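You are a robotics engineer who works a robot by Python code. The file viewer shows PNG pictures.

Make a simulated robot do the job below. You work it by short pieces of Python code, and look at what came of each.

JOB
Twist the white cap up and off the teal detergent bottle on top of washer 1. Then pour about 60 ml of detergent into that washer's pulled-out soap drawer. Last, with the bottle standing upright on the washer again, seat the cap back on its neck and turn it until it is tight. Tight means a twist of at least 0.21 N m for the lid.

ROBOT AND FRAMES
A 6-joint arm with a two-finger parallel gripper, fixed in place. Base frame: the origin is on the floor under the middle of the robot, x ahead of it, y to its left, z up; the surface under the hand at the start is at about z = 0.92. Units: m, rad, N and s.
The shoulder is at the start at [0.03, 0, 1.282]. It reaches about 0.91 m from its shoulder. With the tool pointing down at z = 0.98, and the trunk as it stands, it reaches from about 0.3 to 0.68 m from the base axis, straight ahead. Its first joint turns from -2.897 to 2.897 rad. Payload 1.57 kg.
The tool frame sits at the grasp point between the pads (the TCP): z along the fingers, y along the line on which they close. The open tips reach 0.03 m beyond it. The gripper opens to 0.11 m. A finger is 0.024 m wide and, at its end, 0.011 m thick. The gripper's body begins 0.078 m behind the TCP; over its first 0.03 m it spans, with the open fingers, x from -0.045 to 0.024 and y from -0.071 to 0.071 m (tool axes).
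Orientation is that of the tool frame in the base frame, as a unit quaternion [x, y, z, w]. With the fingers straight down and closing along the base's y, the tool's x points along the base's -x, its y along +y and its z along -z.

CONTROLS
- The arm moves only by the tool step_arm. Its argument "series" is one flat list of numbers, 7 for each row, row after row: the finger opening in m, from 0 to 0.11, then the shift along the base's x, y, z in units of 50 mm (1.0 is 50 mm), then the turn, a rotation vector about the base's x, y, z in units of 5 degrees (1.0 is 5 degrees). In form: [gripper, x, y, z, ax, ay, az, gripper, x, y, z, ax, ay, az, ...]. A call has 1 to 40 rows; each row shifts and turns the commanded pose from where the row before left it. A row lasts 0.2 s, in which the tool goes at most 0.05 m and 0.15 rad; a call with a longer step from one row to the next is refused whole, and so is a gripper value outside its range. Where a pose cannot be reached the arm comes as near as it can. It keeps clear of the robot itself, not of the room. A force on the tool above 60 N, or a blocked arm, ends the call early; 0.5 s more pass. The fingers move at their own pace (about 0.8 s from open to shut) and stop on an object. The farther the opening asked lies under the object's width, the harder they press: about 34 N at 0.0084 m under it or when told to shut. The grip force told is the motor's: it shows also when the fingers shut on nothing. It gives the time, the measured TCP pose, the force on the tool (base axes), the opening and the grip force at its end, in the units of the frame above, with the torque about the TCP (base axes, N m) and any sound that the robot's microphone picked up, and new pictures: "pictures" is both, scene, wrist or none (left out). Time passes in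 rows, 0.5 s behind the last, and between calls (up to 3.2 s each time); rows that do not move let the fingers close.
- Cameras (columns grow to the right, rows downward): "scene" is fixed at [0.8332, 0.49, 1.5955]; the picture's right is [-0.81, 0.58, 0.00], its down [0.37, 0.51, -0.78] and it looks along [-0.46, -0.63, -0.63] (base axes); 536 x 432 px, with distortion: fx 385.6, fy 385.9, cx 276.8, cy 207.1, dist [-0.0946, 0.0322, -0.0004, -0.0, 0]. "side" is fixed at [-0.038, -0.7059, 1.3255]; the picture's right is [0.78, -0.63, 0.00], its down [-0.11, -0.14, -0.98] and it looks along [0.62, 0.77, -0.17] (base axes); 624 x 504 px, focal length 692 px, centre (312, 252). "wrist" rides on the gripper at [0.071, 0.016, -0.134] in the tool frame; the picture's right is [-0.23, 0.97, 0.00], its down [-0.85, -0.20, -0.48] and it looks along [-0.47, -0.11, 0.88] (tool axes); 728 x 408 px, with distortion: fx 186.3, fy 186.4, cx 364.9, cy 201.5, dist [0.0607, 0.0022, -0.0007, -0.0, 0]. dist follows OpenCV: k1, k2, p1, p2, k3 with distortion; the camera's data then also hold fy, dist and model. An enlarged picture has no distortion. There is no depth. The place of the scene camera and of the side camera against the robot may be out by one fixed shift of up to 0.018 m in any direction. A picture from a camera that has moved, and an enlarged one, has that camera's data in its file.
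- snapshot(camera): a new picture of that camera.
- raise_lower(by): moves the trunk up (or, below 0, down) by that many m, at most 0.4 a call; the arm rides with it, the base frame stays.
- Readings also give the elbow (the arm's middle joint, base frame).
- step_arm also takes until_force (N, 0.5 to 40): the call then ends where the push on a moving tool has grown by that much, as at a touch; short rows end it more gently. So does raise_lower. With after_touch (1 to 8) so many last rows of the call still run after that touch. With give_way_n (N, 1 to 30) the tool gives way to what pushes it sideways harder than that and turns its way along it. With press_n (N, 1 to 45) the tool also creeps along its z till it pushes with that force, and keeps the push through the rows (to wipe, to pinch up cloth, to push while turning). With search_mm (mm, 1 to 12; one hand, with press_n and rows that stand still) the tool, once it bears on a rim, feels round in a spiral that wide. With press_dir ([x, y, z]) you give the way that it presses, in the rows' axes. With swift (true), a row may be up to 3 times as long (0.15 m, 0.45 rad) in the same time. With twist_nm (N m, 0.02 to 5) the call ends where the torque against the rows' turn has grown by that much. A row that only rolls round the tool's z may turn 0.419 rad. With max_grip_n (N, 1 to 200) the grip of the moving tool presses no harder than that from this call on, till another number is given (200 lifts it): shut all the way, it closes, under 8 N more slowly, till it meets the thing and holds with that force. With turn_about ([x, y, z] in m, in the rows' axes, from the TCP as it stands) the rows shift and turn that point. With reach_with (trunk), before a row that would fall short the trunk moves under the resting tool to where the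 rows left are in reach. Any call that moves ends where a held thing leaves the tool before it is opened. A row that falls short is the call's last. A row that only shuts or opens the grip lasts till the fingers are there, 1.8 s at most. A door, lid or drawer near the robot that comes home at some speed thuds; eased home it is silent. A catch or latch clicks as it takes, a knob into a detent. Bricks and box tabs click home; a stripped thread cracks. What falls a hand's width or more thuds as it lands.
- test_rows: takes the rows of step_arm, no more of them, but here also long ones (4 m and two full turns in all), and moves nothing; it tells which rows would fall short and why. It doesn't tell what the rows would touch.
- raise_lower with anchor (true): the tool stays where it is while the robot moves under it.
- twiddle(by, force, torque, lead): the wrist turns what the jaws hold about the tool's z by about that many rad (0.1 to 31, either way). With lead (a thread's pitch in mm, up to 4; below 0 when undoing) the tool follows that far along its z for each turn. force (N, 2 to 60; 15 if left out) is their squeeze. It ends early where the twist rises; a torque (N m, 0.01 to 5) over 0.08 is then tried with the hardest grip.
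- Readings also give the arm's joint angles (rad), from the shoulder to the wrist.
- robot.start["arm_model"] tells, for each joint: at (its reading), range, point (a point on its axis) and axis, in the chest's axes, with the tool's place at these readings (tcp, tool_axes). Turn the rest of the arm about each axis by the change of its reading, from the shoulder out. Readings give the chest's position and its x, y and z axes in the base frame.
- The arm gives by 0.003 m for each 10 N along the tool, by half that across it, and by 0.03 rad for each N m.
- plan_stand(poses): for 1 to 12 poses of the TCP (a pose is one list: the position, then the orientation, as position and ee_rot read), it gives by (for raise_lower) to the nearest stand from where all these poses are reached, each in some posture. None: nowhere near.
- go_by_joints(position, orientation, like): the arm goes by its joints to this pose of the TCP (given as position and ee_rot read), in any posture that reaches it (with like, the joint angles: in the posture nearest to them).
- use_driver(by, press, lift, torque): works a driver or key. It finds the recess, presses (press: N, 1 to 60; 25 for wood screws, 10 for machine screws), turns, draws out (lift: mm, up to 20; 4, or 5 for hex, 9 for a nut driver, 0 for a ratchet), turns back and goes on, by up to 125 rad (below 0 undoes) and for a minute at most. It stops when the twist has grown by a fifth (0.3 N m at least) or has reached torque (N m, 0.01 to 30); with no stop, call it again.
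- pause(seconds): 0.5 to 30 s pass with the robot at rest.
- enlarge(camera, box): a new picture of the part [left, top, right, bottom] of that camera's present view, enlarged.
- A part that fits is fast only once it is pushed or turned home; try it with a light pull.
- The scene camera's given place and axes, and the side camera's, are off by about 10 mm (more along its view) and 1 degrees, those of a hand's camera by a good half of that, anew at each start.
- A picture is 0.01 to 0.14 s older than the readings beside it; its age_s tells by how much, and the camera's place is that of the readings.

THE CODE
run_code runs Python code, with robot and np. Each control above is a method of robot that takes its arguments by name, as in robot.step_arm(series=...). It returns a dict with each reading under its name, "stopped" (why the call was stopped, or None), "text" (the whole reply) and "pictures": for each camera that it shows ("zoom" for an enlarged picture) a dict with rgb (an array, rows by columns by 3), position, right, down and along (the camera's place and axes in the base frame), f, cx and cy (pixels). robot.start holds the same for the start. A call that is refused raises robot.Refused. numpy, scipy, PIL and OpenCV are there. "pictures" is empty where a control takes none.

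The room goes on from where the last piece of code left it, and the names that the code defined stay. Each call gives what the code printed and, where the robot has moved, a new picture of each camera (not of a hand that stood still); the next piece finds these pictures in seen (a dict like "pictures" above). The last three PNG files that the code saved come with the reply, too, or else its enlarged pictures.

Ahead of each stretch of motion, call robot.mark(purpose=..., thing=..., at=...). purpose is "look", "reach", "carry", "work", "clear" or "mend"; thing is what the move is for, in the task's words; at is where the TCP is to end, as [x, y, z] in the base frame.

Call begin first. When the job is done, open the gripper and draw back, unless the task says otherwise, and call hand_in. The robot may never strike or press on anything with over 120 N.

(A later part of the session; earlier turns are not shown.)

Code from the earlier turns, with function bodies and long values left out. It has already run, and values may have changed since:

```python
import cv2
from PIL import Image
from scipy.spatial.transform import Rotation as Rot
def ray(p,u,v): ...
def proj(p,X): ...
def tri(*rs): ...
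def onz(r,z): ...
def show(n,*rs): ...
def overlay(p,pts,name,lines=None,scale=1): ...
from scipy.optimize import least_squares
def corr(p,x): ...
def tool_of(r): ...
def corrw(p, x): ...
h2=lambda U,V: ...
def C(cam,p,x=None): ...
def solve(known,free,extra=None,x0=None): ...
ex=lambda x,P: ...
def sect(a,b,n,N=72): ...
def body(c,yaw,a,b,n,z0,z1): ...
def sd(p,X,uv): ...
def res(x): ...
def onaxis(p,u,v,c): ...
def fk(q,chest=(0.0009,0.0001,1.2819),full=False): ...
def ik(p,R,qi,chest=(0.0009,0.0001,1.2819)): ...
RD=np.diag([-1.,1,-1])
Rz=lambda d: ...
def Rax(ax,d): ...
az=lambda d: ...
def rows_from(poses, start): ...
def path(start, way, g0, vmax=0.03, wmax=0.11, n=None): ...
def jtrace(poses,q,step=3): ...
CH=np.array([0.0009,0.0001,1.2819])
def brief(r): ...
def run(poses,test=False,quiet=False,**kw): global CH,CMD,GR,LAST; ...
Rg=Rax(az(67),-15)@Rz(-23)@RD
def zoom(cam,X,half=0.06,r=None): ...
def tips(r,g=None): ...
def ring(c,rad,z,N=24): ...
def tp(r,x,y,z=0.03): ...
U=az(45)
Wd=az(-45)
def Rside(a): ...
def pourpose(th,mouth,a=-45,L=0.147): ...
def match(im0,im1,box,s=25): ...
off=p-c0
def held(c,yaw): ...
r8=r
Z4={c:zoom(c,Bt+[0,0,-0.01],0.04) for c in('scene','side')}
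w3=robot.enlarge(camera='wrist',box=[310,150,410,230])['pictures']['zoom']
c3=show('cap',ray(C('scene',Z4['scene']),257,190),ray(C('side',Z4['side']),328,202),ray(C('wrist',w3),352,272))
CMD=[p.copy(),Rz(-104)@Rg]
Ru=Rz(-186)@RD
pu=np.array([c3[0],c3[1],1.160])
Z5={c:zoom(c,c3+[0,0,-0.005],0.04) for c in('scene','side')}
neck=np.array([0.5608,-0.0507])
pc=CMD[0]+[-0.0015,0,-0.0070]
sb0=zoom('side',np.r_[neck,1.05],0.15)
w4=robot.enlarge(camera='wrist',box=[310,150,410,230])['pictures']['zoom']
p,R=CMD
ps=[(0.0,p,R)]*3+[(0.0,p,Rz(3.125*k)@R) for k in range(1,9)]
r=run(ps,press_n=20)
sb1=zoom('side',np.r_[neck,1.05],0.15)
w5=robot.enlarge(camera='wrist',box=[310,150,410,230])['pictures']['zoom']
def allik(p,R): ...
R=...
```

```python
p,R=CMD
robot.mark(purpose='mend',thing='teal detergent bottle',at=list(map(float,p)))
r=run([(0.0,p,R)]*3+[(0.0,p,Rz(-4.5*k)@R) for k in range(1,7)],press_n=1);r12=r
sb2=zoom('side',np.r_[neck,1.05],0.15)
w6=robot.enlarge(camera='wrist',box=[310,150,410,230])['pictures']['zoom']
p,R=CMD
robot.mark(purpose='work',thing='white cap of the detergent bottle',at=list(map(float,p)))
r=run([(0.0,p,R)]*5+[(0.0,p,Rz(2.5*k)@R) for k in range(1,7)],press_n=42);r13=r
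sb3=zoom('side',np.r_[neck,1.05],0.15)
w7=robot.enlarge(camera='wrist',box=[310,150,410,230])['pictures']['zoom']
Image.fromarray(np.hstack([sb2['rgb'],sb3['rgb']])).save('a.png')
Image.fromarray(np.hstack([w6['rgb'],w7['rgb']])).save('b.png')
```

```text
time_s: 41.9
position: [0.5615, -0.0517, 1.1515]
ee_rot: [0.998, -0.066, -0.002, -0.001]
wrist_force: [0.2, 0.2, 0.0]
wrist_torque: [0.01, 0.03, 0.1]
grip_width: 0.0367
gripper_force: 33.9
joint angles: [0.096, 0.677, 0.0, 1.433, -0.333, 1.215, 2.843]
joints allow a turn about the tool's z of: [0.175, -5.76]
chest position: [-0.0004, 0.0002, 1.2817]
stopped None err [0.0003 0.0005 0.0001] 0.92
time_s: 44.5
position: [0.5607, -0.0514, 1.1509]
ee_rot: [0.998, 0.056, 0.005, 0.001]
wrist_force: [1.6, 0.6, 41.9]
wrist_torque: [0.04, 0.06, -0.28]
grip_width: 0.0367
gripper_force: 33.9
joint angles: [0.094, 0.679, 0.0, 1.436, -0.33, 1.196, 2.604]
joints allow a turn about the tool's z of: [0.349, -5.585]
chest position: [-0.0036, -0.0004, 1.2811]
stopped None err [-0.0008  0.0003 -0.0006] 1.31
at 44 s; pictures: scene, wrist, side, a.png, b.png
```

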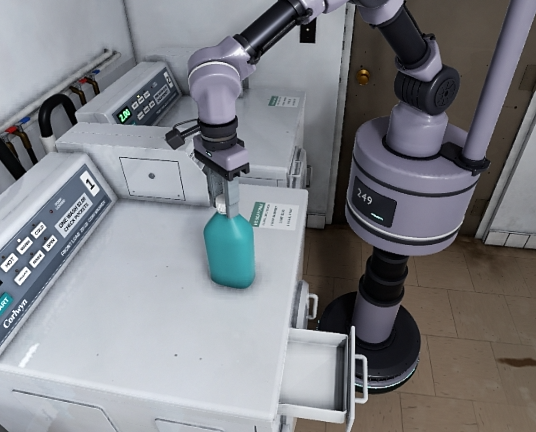

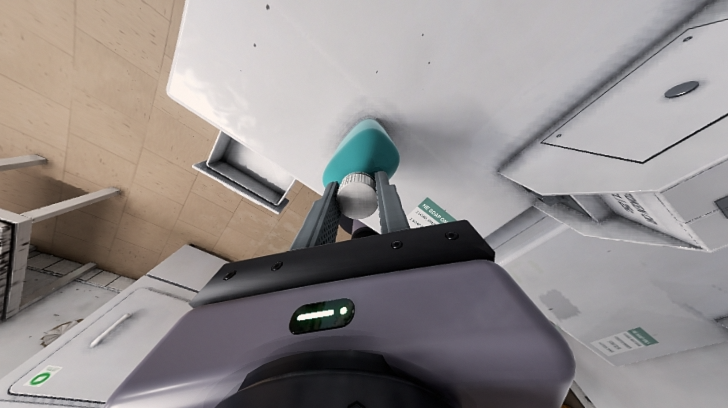

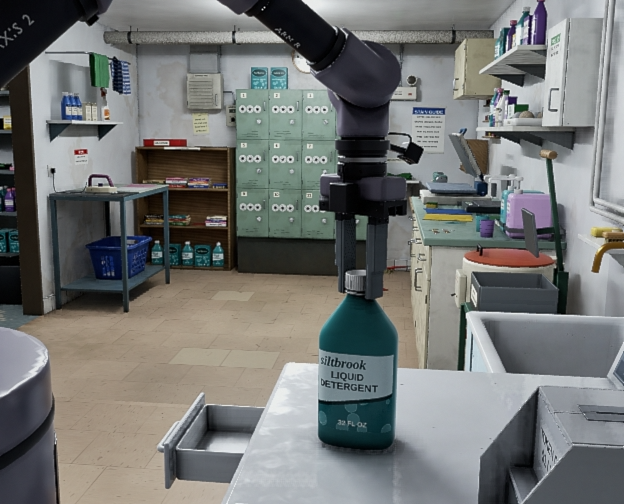

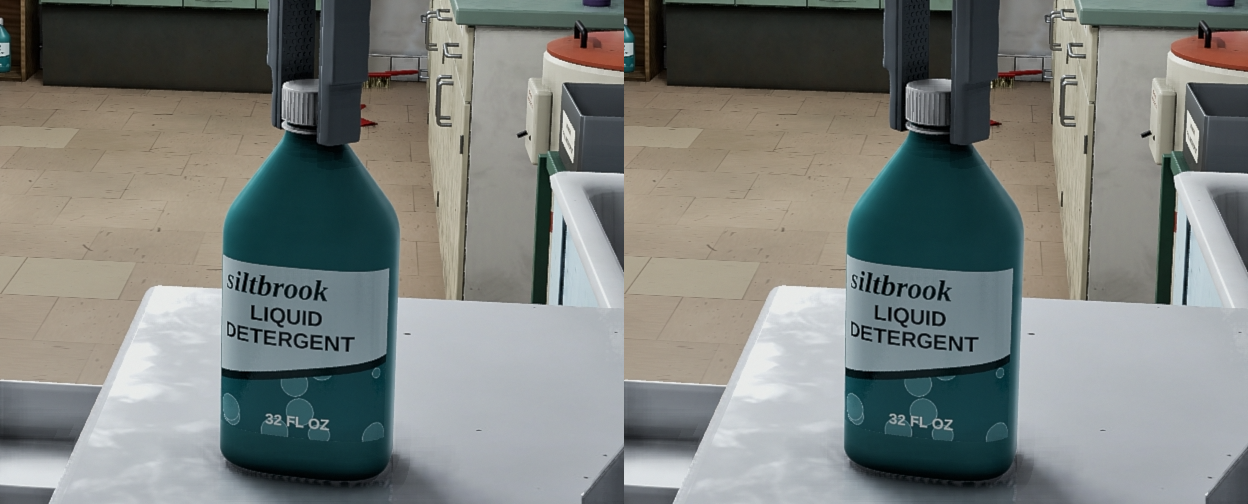

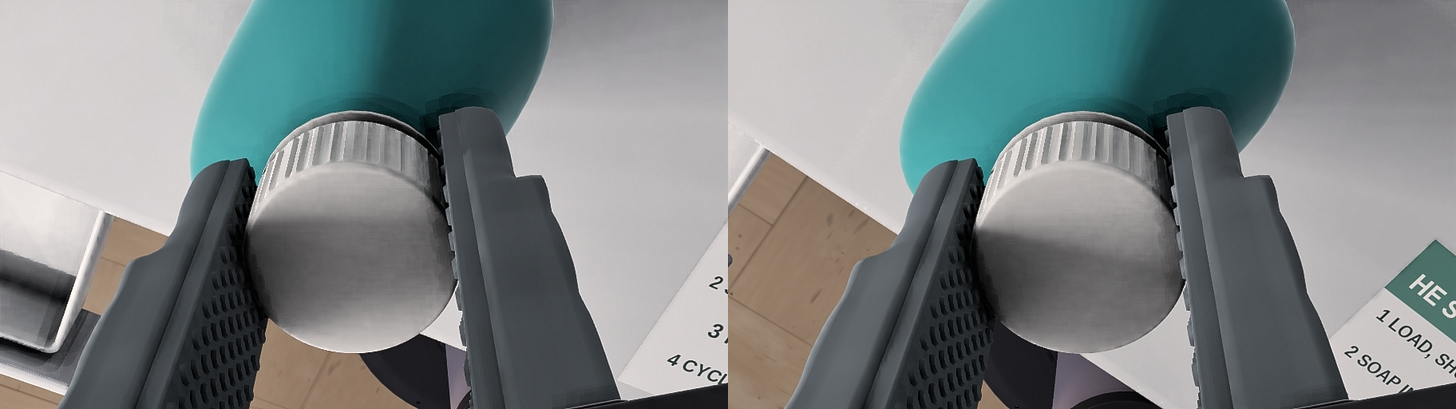

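```python
p,R=CMD
robot.mark(purpose='work',thing='white cap of the detergent bottle',at=list(map(float,p)))
r=run([(0.0,p,Rz(6*k)@R) for k in range(1,11)],press_n=38);r14=r
sb4=zoom('side',np.r_[neck,1.05],0.15)
w8=robot.enlarge(camera='wrist',box=[310,150,410,230])['pictures']['zoom']
sc4=zoom('side',np.r_[neck,1.14],0.04)
Image.fromarray(np.hstack([sb4['rgb'],sc4['rgb']])).save('a.png')
Image.fromarray(np.hstack([w7['rgb'],w8['rgb']])).save('b.png')
```

```text
time_s: 46.9
position: [0.5613, -0.0497, 1.1525]
ee_rot: [0.833, 0.553, 0.007, 0.002]
wrist_force: [-0.1, 2.8, 40.1]
wrist_torque: [0.15, -0.05, -0.11]
grip_width: 0.0367
gripper_force: 33.5
joint angles: [0.098, 0.677, 0.0, 1.44, -0.321, 1.194, 1.543]
joints allow a turn about the tool's z of: [1.396, -4.538]
chest position: [-0.0031, 0.0003, 1.281]
stopped None err [0.0006 0.0017 0.0016] 0.88
at 47 s; pictures: scene, wrist, side, a.png, b.png
```

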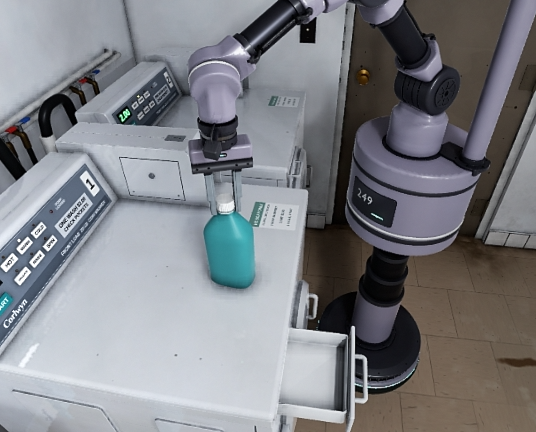

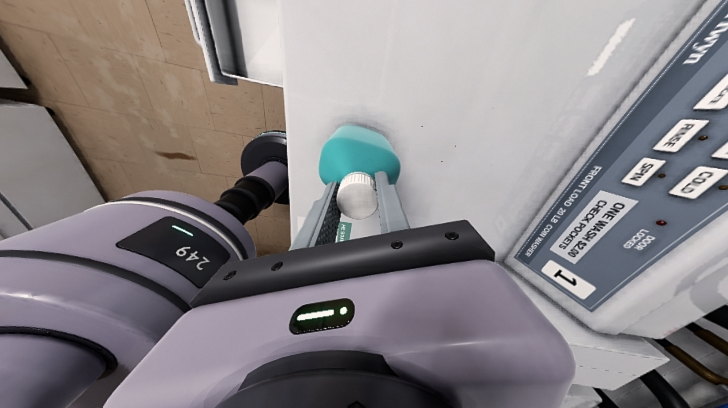

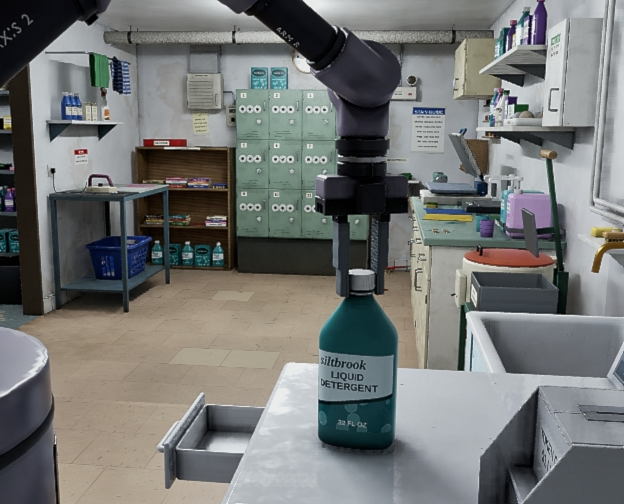

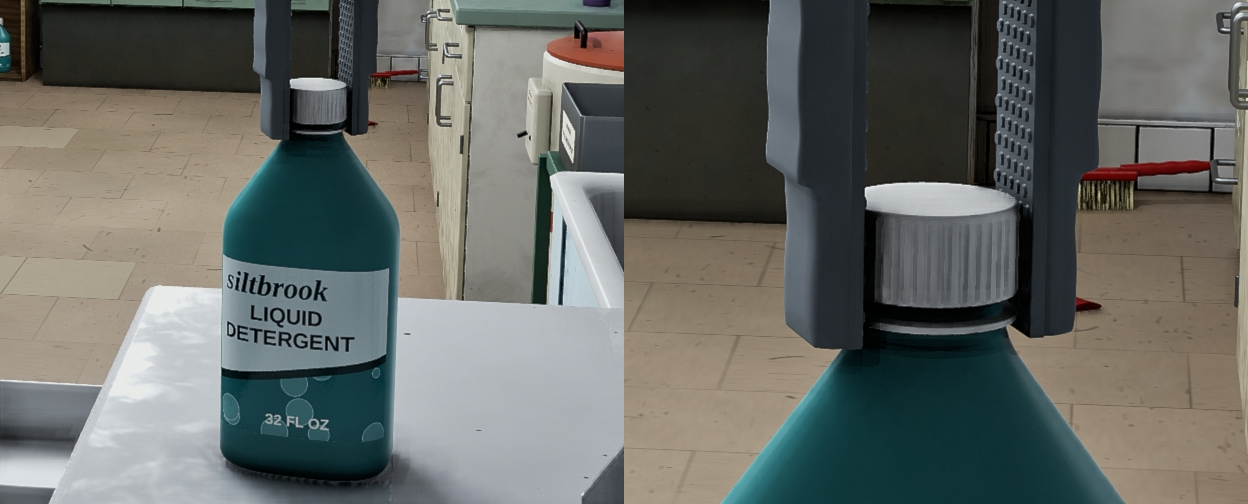

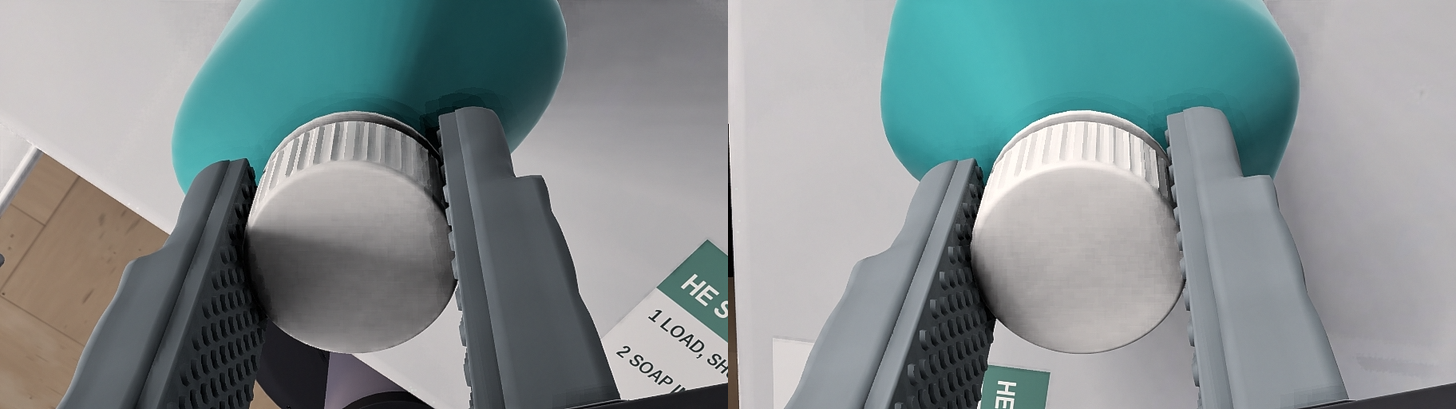

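```python
p,R=CMD
robot.mark(purpose='work',thing='white cap of the detergent bottle',at=list(map(float,p+[0,0,0.003])))
ang=np.cumsum([3,5,8]+[11.5]*19+[8,5])
print(ang[-1])
r=run([(0.0,p,Rz(a_)@R) for a_ in ang],press_n=3);r15=r
sb5=zoom('side',np.r_[neck,1.05],0.15)
w9=robot.enlarge(camera='wrist',box=[310,150,410,230])['pictures']['zoom']
sc5=zoom('side',np.r_[neck,1.14],0.04)
Image.fromarray(np.hstack([sb5['rgb'],sc5['rgb']])).save('a.png')
Image.fromarray(np.hstack([w8['rgb'],w9['rgb']])).save('b.png')
```

```text
247.5
time_s: 52.3
position: [0.5606, -0.0515, 1.1555]
ee_rot: [0.923, -0.384, 0.001, -0.001]
wrist_force: [1.7, 0.4, 3.6]
wrist_torque: [-0.08, -0.03, 0.0]
grip_width: 0.0365
gripper_force: 33.9
joint angles: [0.096, 0.67, 0.0, 1.436, -0.332, 1.213, -2.784]
joints allow a turn about the tool's z of: [5.76, -0.175]
chest position: [-0.0004, 0.0005, 1.2824]
stopped None err [-0.0007 -0.0018  0.003 ] 0.93
at 52 s; pictures: scene, wrist, side, a.png, b.png
```

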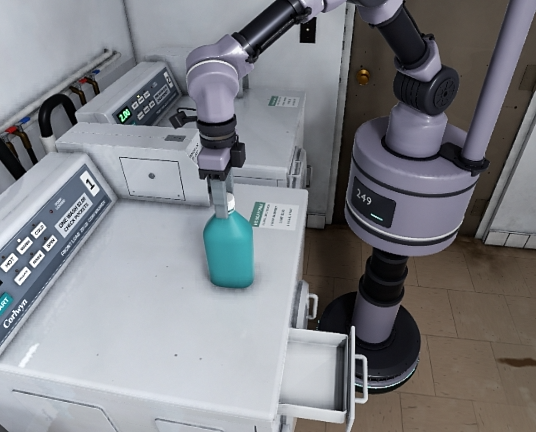

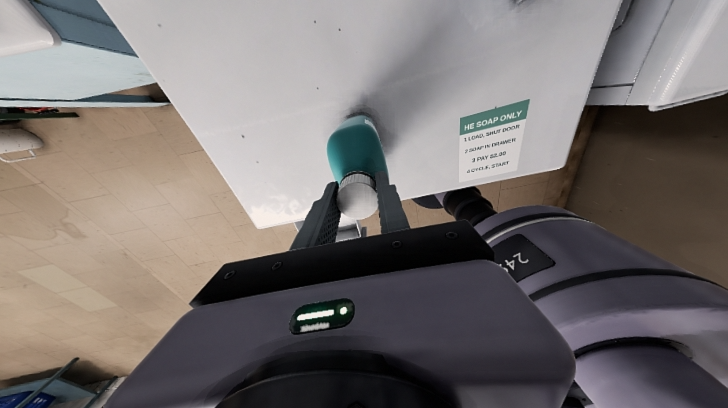

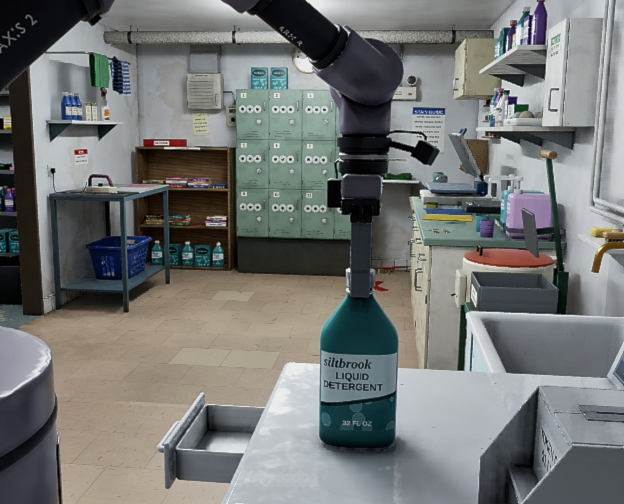

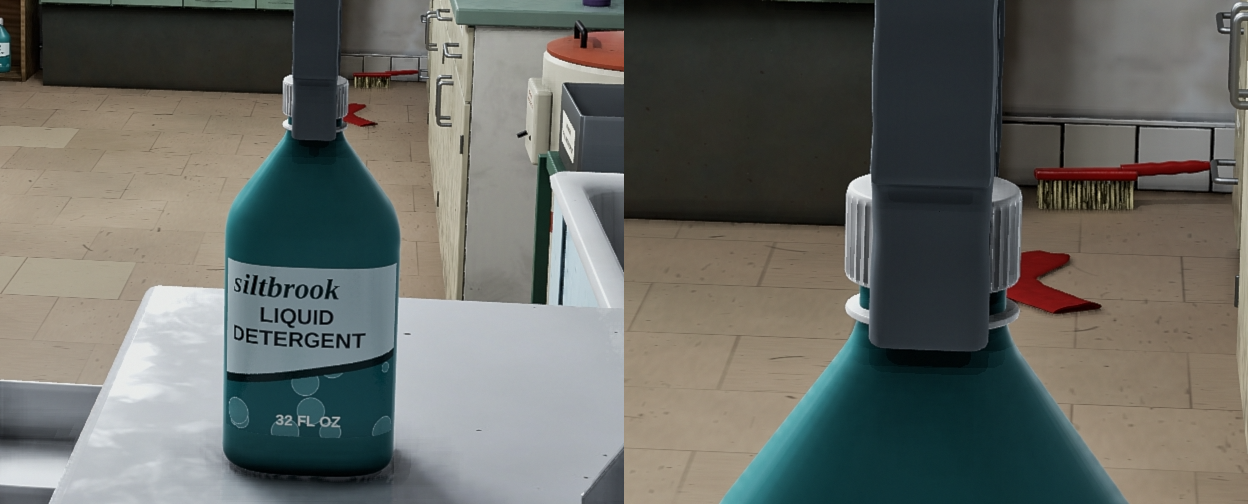

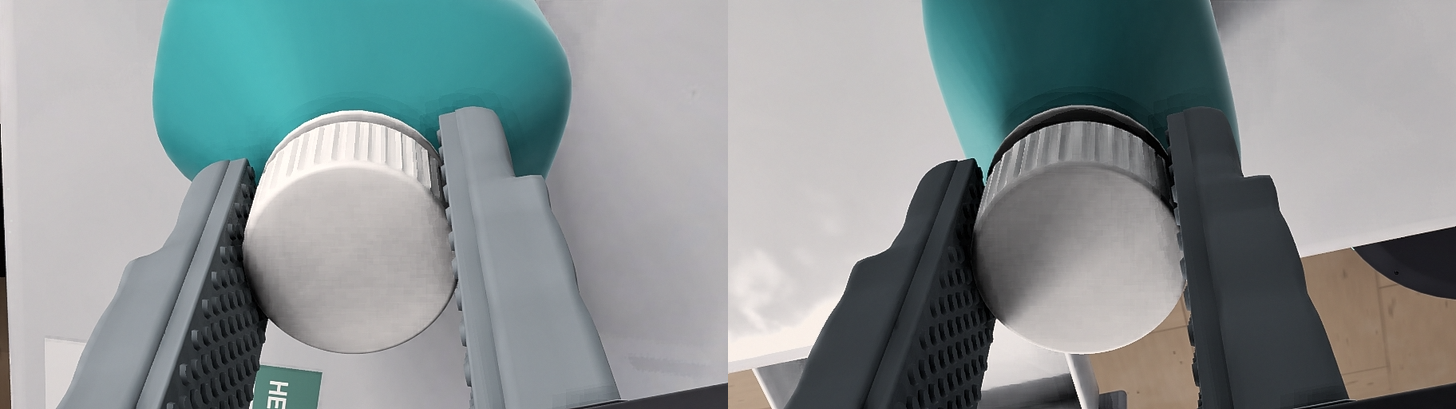

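```python
p,R=CMD;R=Rz(np.degrees(np.arctan2(-R[1,0],-R[0,0])))@RD
CMD=[p,R];p_off=p.copy();R_off=R.copy()
robot.mark(purpose='work',thing='white cap of the detergent bottle',at=list(map(float,p+[0,0,0.03])))
zs=np.cumsum([0.0015]*4+[0.003]*3+[0.005]*3)
r=run([(0.0,p+[0,0,z],R) for z in zs],until_force=8);r16=r
sb6=zoom('side',np.r_[neck,1.05],0.15)
w10=robot.enlarge(camera='wrist',box=[310,150,410,230])['pictures']['zoom']
sc6=zoom('side',np.r_[neck,1.15],0.04)
Image.fromarray(np.hstack([sb6['rgb'],sc6['rgb']])).save('a.png')
Image.fromarray(np.hstack([w9['rgb'],w10['rgb']])).save('b.png')
```

```text
time_s: 54.7
position: [0.5619, -0.0505, 1.1829]
ee_rot: [0.923, -0.384, 0.001, -0.002]
wrist_force: [0.5, -0.8, 1.2]
wrist_torque: [-0.02, 0.01, -0.01]
grip_width: 0.0365
gripper_force: 34.2
joint angles: [0.096, 0.637, 0.0, 1.401, -0.36, 1.297, -2.812]
joints allow a turn about the tool's z of: [5.76, -0.175]
chest position: [-0.0006, 0.0006, 1.2824]
stopped None err [ 0.0013  0.001  -0.0026] 0.26
at 55 s; pictures: scene, wrist, side, a.png, b.png
```

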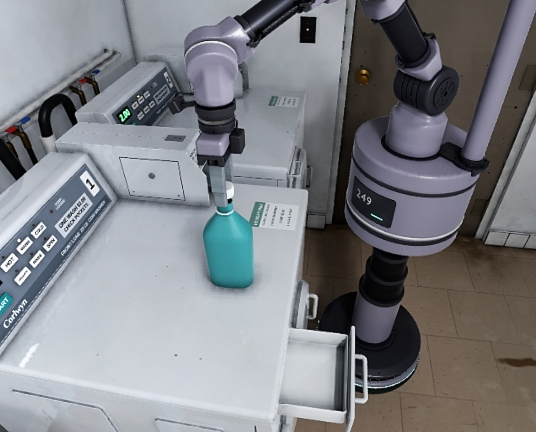

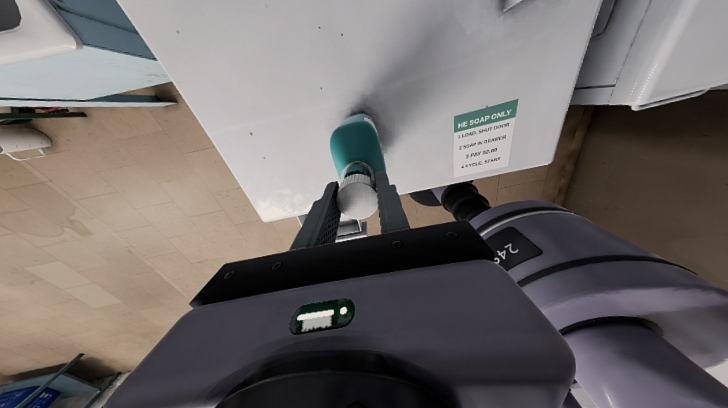

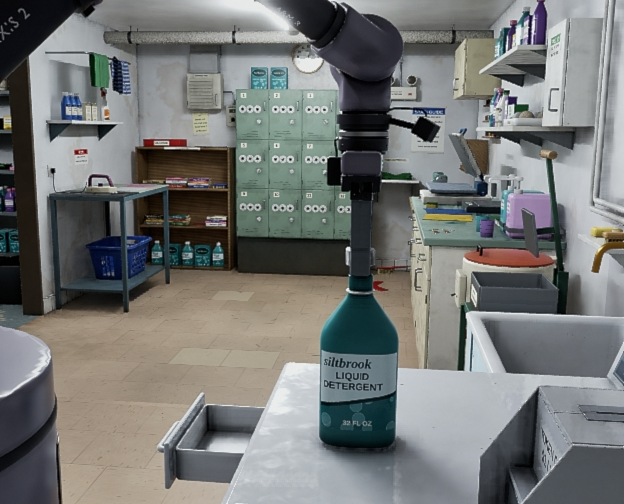

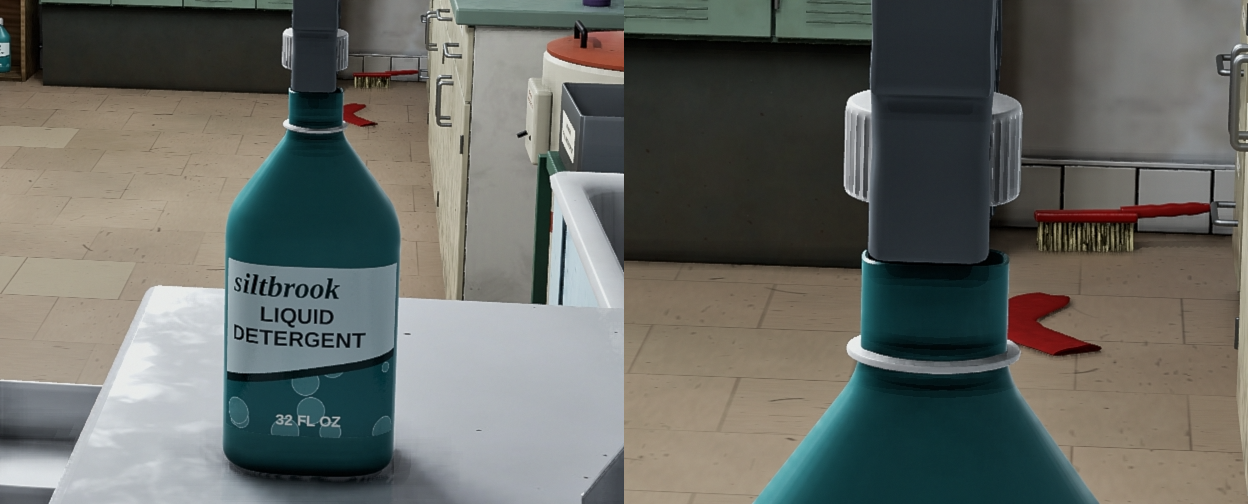

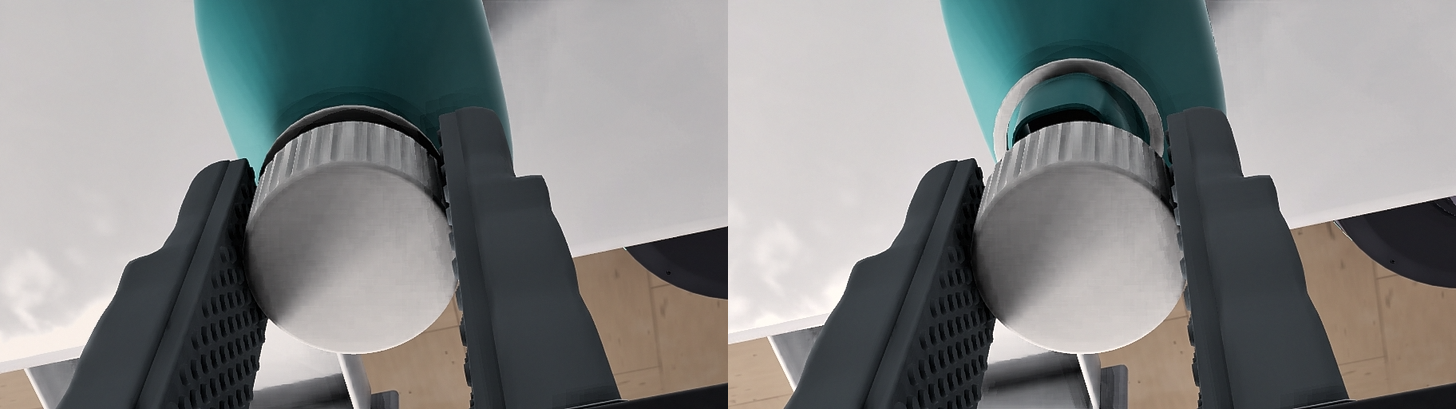

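```python
ref_side=zoom('side',np.r_[neck,1.14],0.04);ref_scene=zoom('scene',np.r_[neck,1.14],0.04)
UW=lambda u,w,z:u*U+w*Wd+np.array([0,0,z])
Rc=Rz(100)@RD
cs=UW(0.205,0.39,0.951)
p,R=CMD
way=[(0.0,UW(0.30,0.415,1.19),Rz(125)@RD),(0.0,UW(0.215,0.392,1.10),Rz(105)@RD),(0.0,cs+[0,0,0.012],Rc)]
ps=path(CMD,way,0.0,vmax=0.028)
qn=jtrace(ps,np.array(r16['joint angles']));run(ps,test=True)
robot.mark(purpose='carry',thing='white cap',at=list(map(float,cs)))
r=run(ps)
p,R=CMD
r=run([(0.0,p-[0,0,0.002*k],R) for k in range(1,10)],until_force=3);r17=r
z_a=zoom('scene',cs-[0,0,0.015],0.05)
```

```text
0 [ 0.5534 -0.0554  1.1869] [ 0.11  0.62  0.    1.43 -0.36  1.29 -2.8 ] 0.0
3 [ 0.4993 -0.0849  1.1893] [ 0.18  0.48  0.    1.66 -0.32  1.18 -2.66] 0.0
6 [ 0.4425 -0.1172  1.1358] [ 0.28  0.44  0.    1.91 -0.24  0.92 -2.46] 0.0
9 [ 0.4252 -0.1278  1.0647] [ 0.31  0.56  0.    2.01 -0.17  0.67 -2.29] 0.0
12 [ 0.421  -0.1306  0.9883] [ 0.32  0.74  0.    2.01 -0.11  0.45 -2.2 ] 0.0
14 [ 0.4207 -0.1308  0.963 ] [ 0.32  0.81  0.    2.   -0.1   0.39 -2.17] 0.0
every row is in reach
time_s: 58.1
position: [0.4214, -0.1289, 0.9618]
ee_rot: [0.765, -0.644, -0.002, 0.002]
wrist_force: [0.8, -0.3, 0.5]
wrist_torque: [0.0, -0.01, -0.03]
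grip_width: 0.0365
gripper_force: 33.5
joint angles: [0.319, 0.813, 0.0, 1.993, -0.103, 0.393, -2.155]
joints allow a turn about the tool's z of: [5.061, -0.873]
chest position: [-0.0005, 0.0005, 1.2824]
stopped None err [ 0.0007  0.0019 -0.0012] 0.37
time_s: 59.9
position: [0.4217, -0.13, 0.9503]
ee_rot: [0.765, -0.644, -0.002, 0.002]
wrist_force: [0.8, -0.2, 0.1]
wrist_torque: [-0.01, 0.02, -0.01]
grip_width: 0.0365
gripper_force: 34.1
joint angles: [0.321, 0.843, 0.0, 1.981, -0.098, 0.374, -2.152]
joints allow a turn about the tool's z of: [5.061, -0.873]
chest position: [-0.0006, 0.0005, 1.2824]
stopped in row 7: the force on the tool changed by as much as was asked; the commanded pose now lies on the row's line, as far along as the tool got
stopped stopped in row 7: the force on the tool changed by as much as was asked; the commanded pose now lies on the row's line, as far along as the tool got err [0.001  0.0008 0.0053] 0.37
at 60 s; pictures: scene, wrist, side, 104_zoom.png, 105_zoom.png, 109_zoom.png
```

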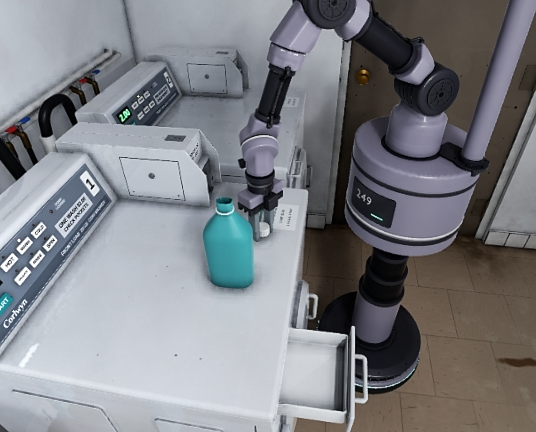

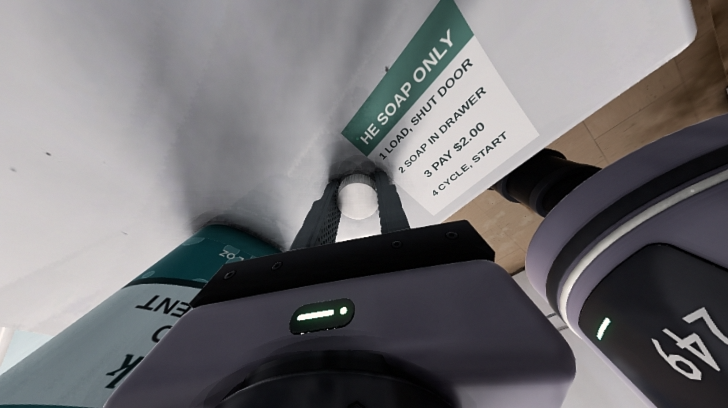

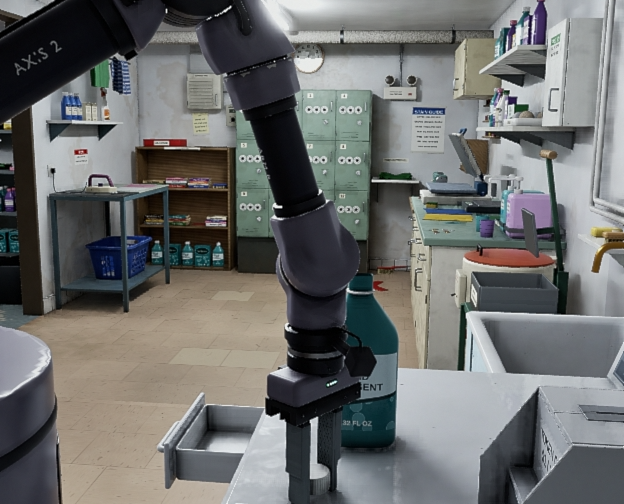

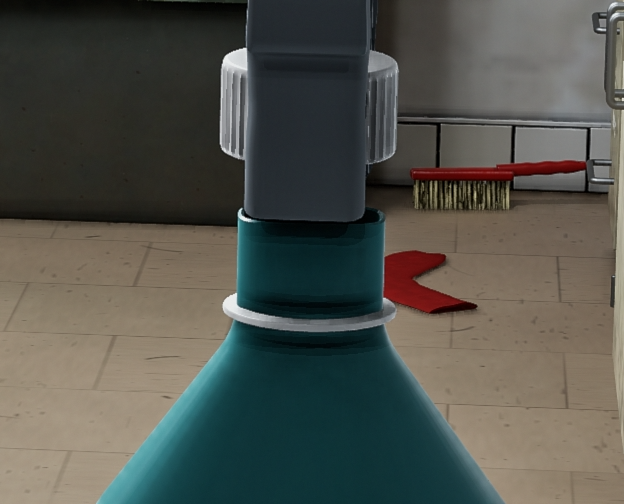

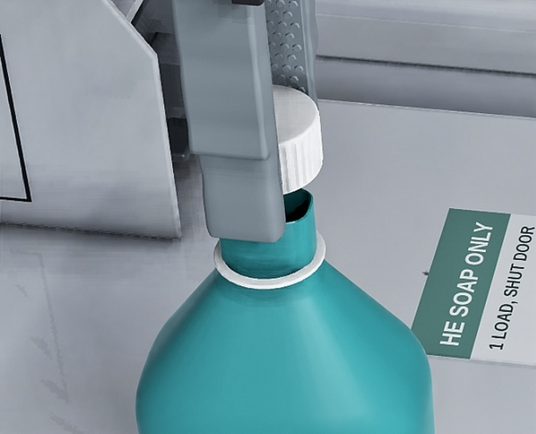

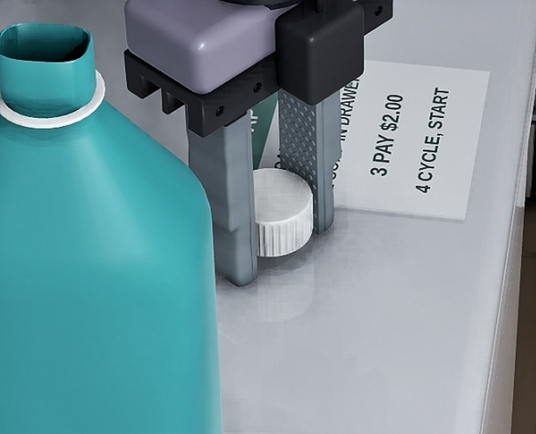

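```python
zs_=zoom('scene',np.r_[neck,1.04],0.15)
def tealmask(im):
    h=cv2.cvtColor(im,cv2.COLOR_RGB2HSV)
    m=((h[...,0]>78)&(h[...,0]<104)&(h[...,1]>110)).astype(np.uint8)
    m=cv2.morphologyEx(m,cv2.MORPH_OPEN,np.ones((3,3),np.uint8))
    return m
def outline(im,minarea=1500):
    m=tealmask(im);n,l,st,_=cv2.connectedComponentsWithStats(m)
    k=[i for i in range(1,n) if st[i,4]>minarea]
    pts=np.argwhere(np.isin(l,k))[:,::-1].astype(np.int32)
    hull=np.zeros_like(m);cv2.fillConvexPoly(hull,cv2.convexHull(pts),1)
    return cv2.findContours(hull,cv2.RETR_EXTERNAL,cv2.CHAIN_APPROX_NONE)[0][0][:,0].astype(float)
def fitbottle(views,x0,fixshape=False):
    obs=[]
    for cam,p in views:
        pc=C(cam,p);o=outline(p['rgb']);v0=proj(pc,np.r_[x0[:2],1.04])[0]
        o=o[(o[:,1]>v0[1])&(o[:,1]<p['rgb'].shape[0]-2)][::4];obs.append((pc,o))
    def res(x):
        X=np.vstack([body(x[:2],x[2],x[3],x[4],x[5],0.932,1.066),body(x[:2],x[2],x[3]-0.002,x[4]-0.002,x[5],0.924,0.925),body(x[:2],x[2],x[3]-0.006,x[4]-0.006,x[5],0.9202,0.921)])
        return np.concatenate([sd(pc,X,o)/pc['f']*0.85/0.0005 for pc,o in obs]+[(x[3:]-x0[3:])/(np.array([1e-5,1e-5,1e-3]) if fixshape else np.array([.002,.002,.5]))])
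    s=least_squares(res,x0,x_scale=[.01,.01,.3,.01,.01,1],loss='soft_l1',bounds=([0,-1,-9,0.02,0.02,2],[1,1,9,.07,.07,8]));return s
s=fitbottle([('scene',zs_),('side',sb6)],np.r_[neck,np.radians(-42),0.05,0.034,3.8]);BX=s.x;print(s.cost,BX,np.degrees(BX[2]))
X=body(BX[:2],*BX[2:],0.925,1.066)
overlay(C('scene',zs_),X,'a.png');overlay(C('side',sb6),X,'b.png')
zn=zoom('scene',np.r_[neck,1.14],0.03);Image.fromarray(zn['rgb']).save('c.png')
```

```text
170.02084020558314 [ 0.5634 -0.0474 -0.737   0.0505  0.0357  3.327 ] -42.229183072425926
at 60 s; pictures: a.png, b.png, c.png
```

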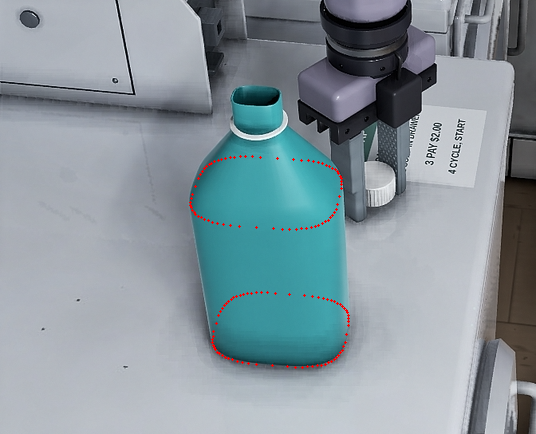

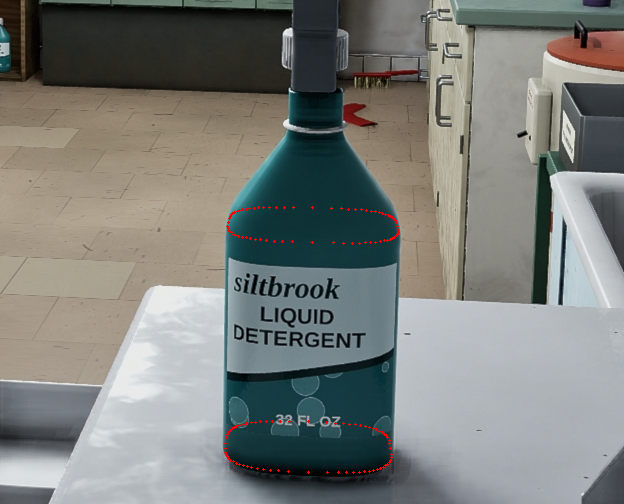

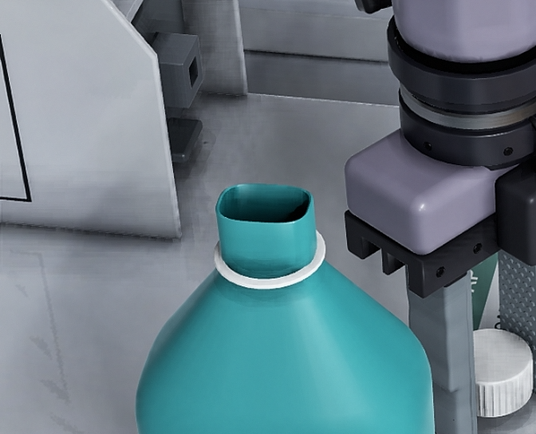

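```python
p,R=CMD;R=Rc;CMD=[p,R];cs_meas=p.copy()
Bc_=np.array([0.562,-0.0502,0]);AZ=-43
Rs=Rside(AZ)
pgs=Bc_+0.004*az(AZ)+[0,0,1.005]
def Rmid(pit,roll):  # pit: angle from straight down toward AZ; roll about own z
    return Rax(az(AZ+90),90-pit)@Rs@Rot.from_euler('z',roll,degrees=True).as_matrix()
print(Rot.from_matrix(Rmid(0,0).T@Rc).as_rotvec(degrees=True))
ps0=[(0.043,p+[0,0,0.0007],R),(0.043,p+[0,0,0.001],R),(0.055,p+[0,0,0.004],R)]
way=[(0.065,p+[0,0,0.045],Rmid(3,35)),(0.09,UW(0.245,0.365,1.03),Rmid(35,20)),(0.11,UW(0.32,0.325,1.025),Rmid(70,6)),(0.11,Bc_-0.10*az(AZ)+[0,0,1.008],Rmid(90,0))]
ps=ps0+path(ps0[-1][1:],way,0.055,vmax=0.02,wmax=0.10)
q=np.array(r17['joint angles'])
def clearance(p,R,g,c=Bc_):
    pts=[[x,y,z] for x in(-.012,.012) for y in(-g/2-.018,-g/2,g/2,g/2+.018) for z in(-0.07,-0.03,0,0.03)]+[[x,y,z] for x in(-.05,.03) for y in(-.075,0,.075) for z in(-0.078,-0.12)]+[[x,y,z] for x in(.05,.1) for y in(-.01,.045) for z in(-0.11,-0.16)]
    X=p+np.array(pts)@R.T;d=X-c;a_=abs(d@az(-42))-0.05;b_=abs(d@az(48))-0.035;h=X[:,2]-1.15
    return np.linalg.norm(np.maximum(np.c_[a_,b_,h],0),axis=1).min(),X[:,2].min()-0.92
for k,(g,p_,R_) in enumerate(ps):
    q,e=ik(p_,R_,q,CH);wr=p_-R_[:,2]*0.243
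    print(k,round(g,3),np.round(q,2),np.round(clearance(p_,R_,g),3),round(np.hypot(*wr[:2]),3))
run(ps+path(ps[-1][1:],[(0.11,pgs,Rs)],0.11),test=True)
```

```text
[ 0.  0. 37.]
0 0.043 [ 0.32  0.84  0.    1.98 -0.09  0.37 -2.16] [0.028 0.001] 0.441
1 0.043 [ 0.32  0.84  0.    1.98 -0.09  0.37 -2.16] [0.028 0.001] 0.441
2 0.055 [ 0.32  0.83  0.    1.99 -0.09  0.37 -2.16] [0.028 0.004] 0.441
3 0.056 [ 0.32  0.81  0.    2.   -0.1   0.38 -2.16] [0.028 0.011] 0.44
4 0.059 [ 0.32  0.78  0.    2.02 -0.12  0.38 -2.15] [0.028 0.023] 0.437
5 0.063 [ 0.31  0.73  0.    2.04 -0.15  0.39 -2.13] [0.028 0.038] 0.432
6 0.067 [ 0.29  0.68  0.    2.09 -0.26  0.32 -2.01] [0.028 0.047] 0.42
7 0.071 [ 0.25  0.65  0.    2.16 -0.57  0.24 -1.65] [0.03  0.053] 0.403
8 0.075 [ 0.21  0.62  0.    2.22 -1.16  0.2  -1.05] [0.036 0.058] 0.386
9 0.079 [ 0.15  0.6   0.    2.28 -1.75  0.25 -0.47] [0.046 0.062] 0.37
10 0.083 [ 0.09  0.59  0.    2.33 -2.09  0.36 -0.17] [0.036 0.065] 0.355
11 0.086 [ 0.03  0.6   0.    2.38 -2.28  0.49 -0.03] [0.025 0.066] 0.341
12 0.09 [-0.04  0.62  0.    2.41 -2.4   0.63  0.04] [0.015 0.067] 0.329
13 0.093 [-0.12  0.67  0.    2.43 -2.41  0.78  0.04] [0.005 0.067] 0.322
14 0.096 [-0.2   0.72  0.    2.43 -2.41  0.92  0.02] [0.    0.068] 0.318
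15 0.099 [-0.29  0.78  0.    2.41 -2.39  1.06 -0.01] [0.    0.069] 0.317
16 0.102 [-0.37  0.84  0.    2.39 -2.37  1.18 -0.04] [0.007 0.071] 0.318
17 0.105 [-0.44  0.91  0.    2.35 -2.35  1.3  -0.08] [0.014 0.072] 0.32
18 0.107 [-0.49  0.97  0.    2.3  -2.35  1.41 -0.13] [0.02  0.074] 0.324
19 0.11 [-0.53  1.04  0.    2.25 -2.35  1.52 -0.19] [0.024 0.077] 0.328
20 0.11 [-0.56  1.12  0.    2.18 -2.35  1.64 -0.26] [0.026 0.067] 0.335
21 0.11 [-0.58  1.2   0.    2.1  -2.37  1.75 -0.34] [0.025 0.057] 0.345
22 0.11 [-0.58  1.27  0.    2.02 -2.4   1.85 -0.42] [0.025 0.047] 0.353
23 0.11 [-0.58  1.31  0.    1.97 -2.43  1.92 -0.48] [0.027 0.041] 0.359
24 0.11 [-0.58  1.34  0.    1.94 -2.45  1.96 -0.51] [0.028 0.038] 0.361
every row is in reach
at 60 s; pictures: scene, wrist, side
```

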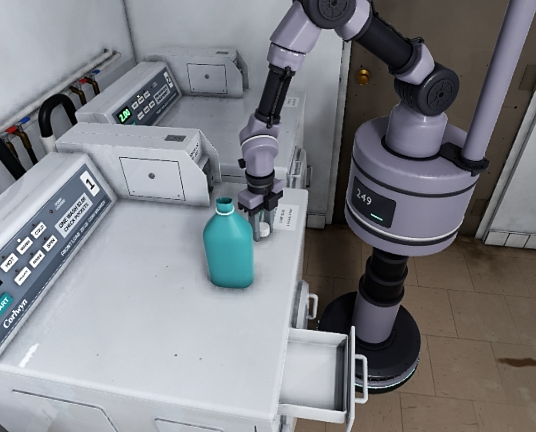

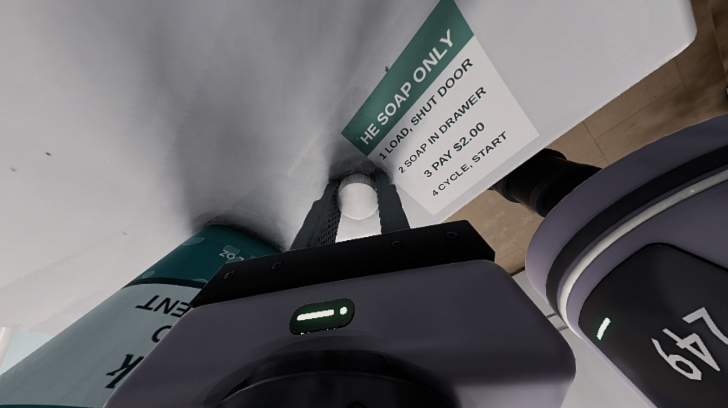

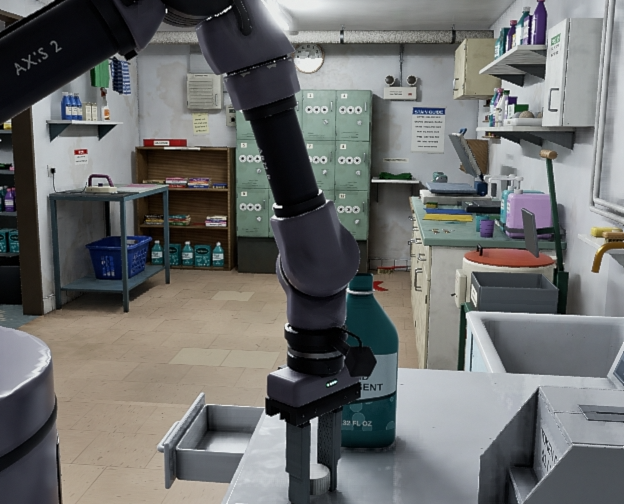

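```python
def Rm(a_,pit,roll): return Rax(az(a_+90),90-pit)@Rside(a_)@Rot.from_euler('z',roll,degrees=True).as_matrix()
p=cs_meas
way=[(0.058,p+[-0.002,0,0.04],Rm(-80,4,0)),(0.06,UW(0.205,0.35,1.035),Rm(-72,32,3)),(0.085,UW(0.295,0.318,1.03),Rm(-52,68,2)),(0.11,Bc_-0.10*az(AZ)+[0,0,1.008],Rs)]
ps=ps0+path(ps0[-1][1:],way,0.055,vmax=0.02,wmax=0.09)
q=np.array(r17['joint angles']);mn=1
for k,(g,p_,R_) in enumerate(ps):
    q,e=ik(p_,R_,q,CH);wr=p_-R_[:,2]*0.243;c_=clearance(p_,R_,g);mn=min(mn,c_[0])
    print(k,round(g,3),np.round(q,2),np.round(c_,3),round(np.hypot(*wr[:2]),3))
t=robot.test_rows(series=rows_from(ps,CMD))['text'];print(t,mn)
if mn>0.02 and 'every row is in reach' in t:
    robot.mark(purpose='clear',thing='white cap',at=list(map(float,ps[5][1])))
    r=run(ps[:3])
    z_b=zoom('scene',cs-[0,0,0.015],0.05)
```

```text
0 0.043 [ 0.32  0.84  0.    1.98 -0.09  0.37 -2.16] [0.028 0.001] 0.441
1 0.043 [ 0.32  0.84  0.    1.98 -0.09  0.37 -2.16] [0.028 0.001] 0.441
2 0.055 [ 0.32  0.83  0.    1.99 -0.09  0.37 -2.16] [0.028 0.004] 0.441
3 0.055 [ 0.32  0.81  0.    2.   -0.13  0.38 -2.13] [0.028 0.011] 0.44
4 0.056 [ 0.3   0.78  0.    2.02 -0.19  0.39 -2.06] [0.026 0.023] 0.437
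5 0.058 [ 0.29  0.73  0.    2.04 -0.27  0.4  -1.97] [0.025 0.038] 0.433
6 0.058 [ 0.25  0.69  0.    2.1  -0.52  0.37 -1.7 ] [0.025 0.049] 0.42
7 0.059 [ 0.19  0.64  0.    2.16 -0.83  0.36 -1.36] [0.031 0.059] 0.403
8 0.059 [ 0.13  0.61  0.    2.22 -1.14  0.39 -1.03] [0.041 0.068] 0.386
9 0.059 [ 0.07  0.59  0.    2.28 -1.39  0.46 -0.77] [0.052 0.076] 0.371
10 0.06 [-0.    0.59  0.    2.32 -1.56  0.55 -0.59] [0.05 0.08] 0.359
11 0.061 [-0.07  0.61  0.    2.34 -1.69  0.65 -0.46] [0.049 0.082] 0.351
12 0.064 [-0.14  0.64  0.    2.37 -1.82  0.73 -0.34] [0.048 0.082] 0.342
13 0.067 [-0.21  0.67  0.    2.38 -1.91  0.83 -0.27] [0.051 0.082] 0.335
14 0.07 [-0.28  0.72  0.    2.38 -1.97  0.93 -0.23] [0.049 0.082] 0.332
15 0.073 [-0.35  0.77  0.    2.37 -2.01  1.03 -0.21] [0.038 0.082] 0.33
16 0.076 [-0.41  0.82  0.    2.35 -2.04  1.13 -0.2 ] [0.025 0.083] 0.331
17 0.079 [-0.47  0.88  0.    2.32 -2.07  1.23 -0.21] [0.019 0.083] 0.332
18 0.082 [-0.51  0.93  0.    2.29 -2.1   1.33 -0.23] [0.023 0.084] 0.334
19 0.085 [-0.55  0.99  0.    2.25 -2.14  1.43 -0.26] [0.025 0.086] 0.336
20 0.09 [-0.57  1.06  0.    2.21 -2.18  1.53 -0.29] [0.026 0.081] 0.339
21 0.096 [-0.59  1.13  0.    2.15 -2.24  1.64 -0.33] [0.025 0.07 ] 0.344
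22 0.101 [-0.59  1.21  0.    2.08 -2.3   1.76 -0.38] [0.025 0.058] 0.35
23 0.105 [-0.59  1.27  0.    2.01 -2.37  1.86 -0.44] [0.023 0.048] 0.355
24 0.108 [-0.58  1.31  0.    1.96 -2.42  1.92 -0.48] [0.026 0.041] 0.359
25 0.11 [-0.58  1.34  0.    1.94 -2.45  1.96 -0.51] [0.028 0.038] 0.361
every row is in reach 0.019324794751243494
at 60 s; pictures: scene, wrist, side
```

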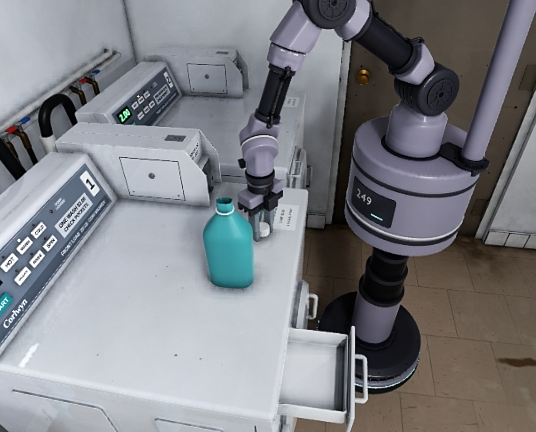

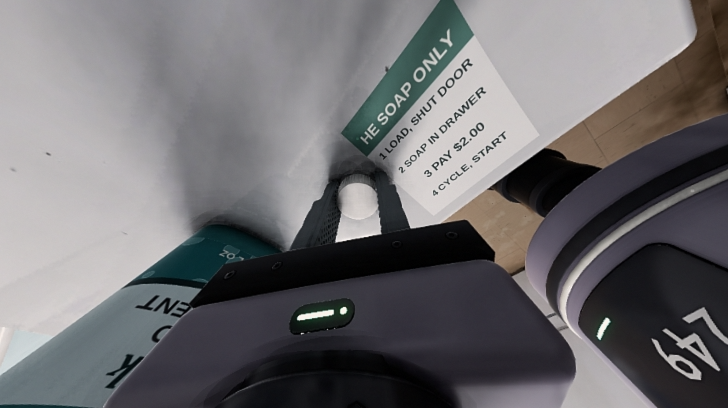

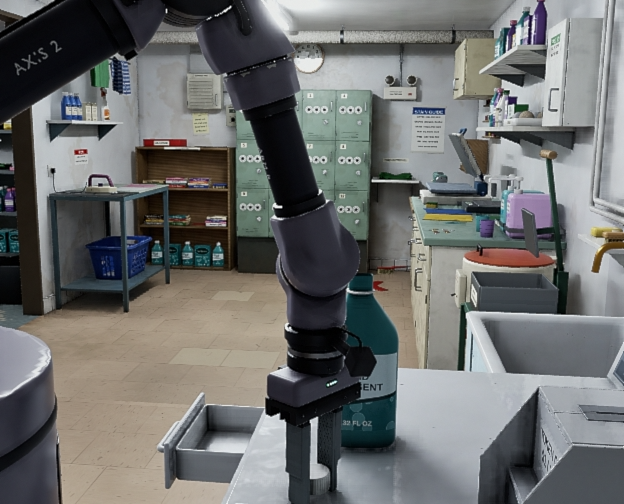

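```python
robot.mark(purpose='clear',thing='white cap',at=list(map(float,ps[5][1])))
r=run(ps[:2],quiet=True);r18=r;print(r['position'],r['grip_width'],r['stopped'])
wc0=robot.enlarge(camera='wrist',box=[310,150,410,230])['pictures']['zoom']
robot.mark(purpose='reach',thing='teal detergent bottle',at=list(map(float,pgs)))
r=run(ps[2:]);r19=r
z_b=zoom('scene',cs-[0,0,0.015],0.05)
wz=robot.enlarge(camera='wrist',box=[250,20,480,260])['pictures']['zoom']
Image.fromarray(wc0['rgb']).save('a.png');Image.fromarray(z_b['rgb']).save('b.png')
overlay(C('wrist',wz),np.vstack([body(Bc_[:2],np.radians(-42),0.05,0.035,3.5,0.925,1.066),tips(r)]),'c.png',scale=2)
```

```text
[0.4218, -0.1301, 0.9503] 0.0427 None
time_s: 66.0
position: [0.489, 0.017, 1.0083]
ee_rot: [0.657, -0.261, 0.658, 0.258]
wrist_force: [-0.2, 0.0, 0.0]
wrist_torque: [-0.01, 0.0, 0.01]
grip_width: 0.1086
gripper_force: 0.1
joint angles: [-0.578, 1.335, 0.0, 1.944, -2.45, 1.958, -0.503]
joints allow a turn about the tool's z of: [3.491, -2.443]
chest position: [-0.0005, 0.0005, 1.2824]
stopped None err [ 0.0001 -0.001   0.0003] 0.27
at 66 s; pictures: scene, wrist, side, a.png, b.png, c.png
```

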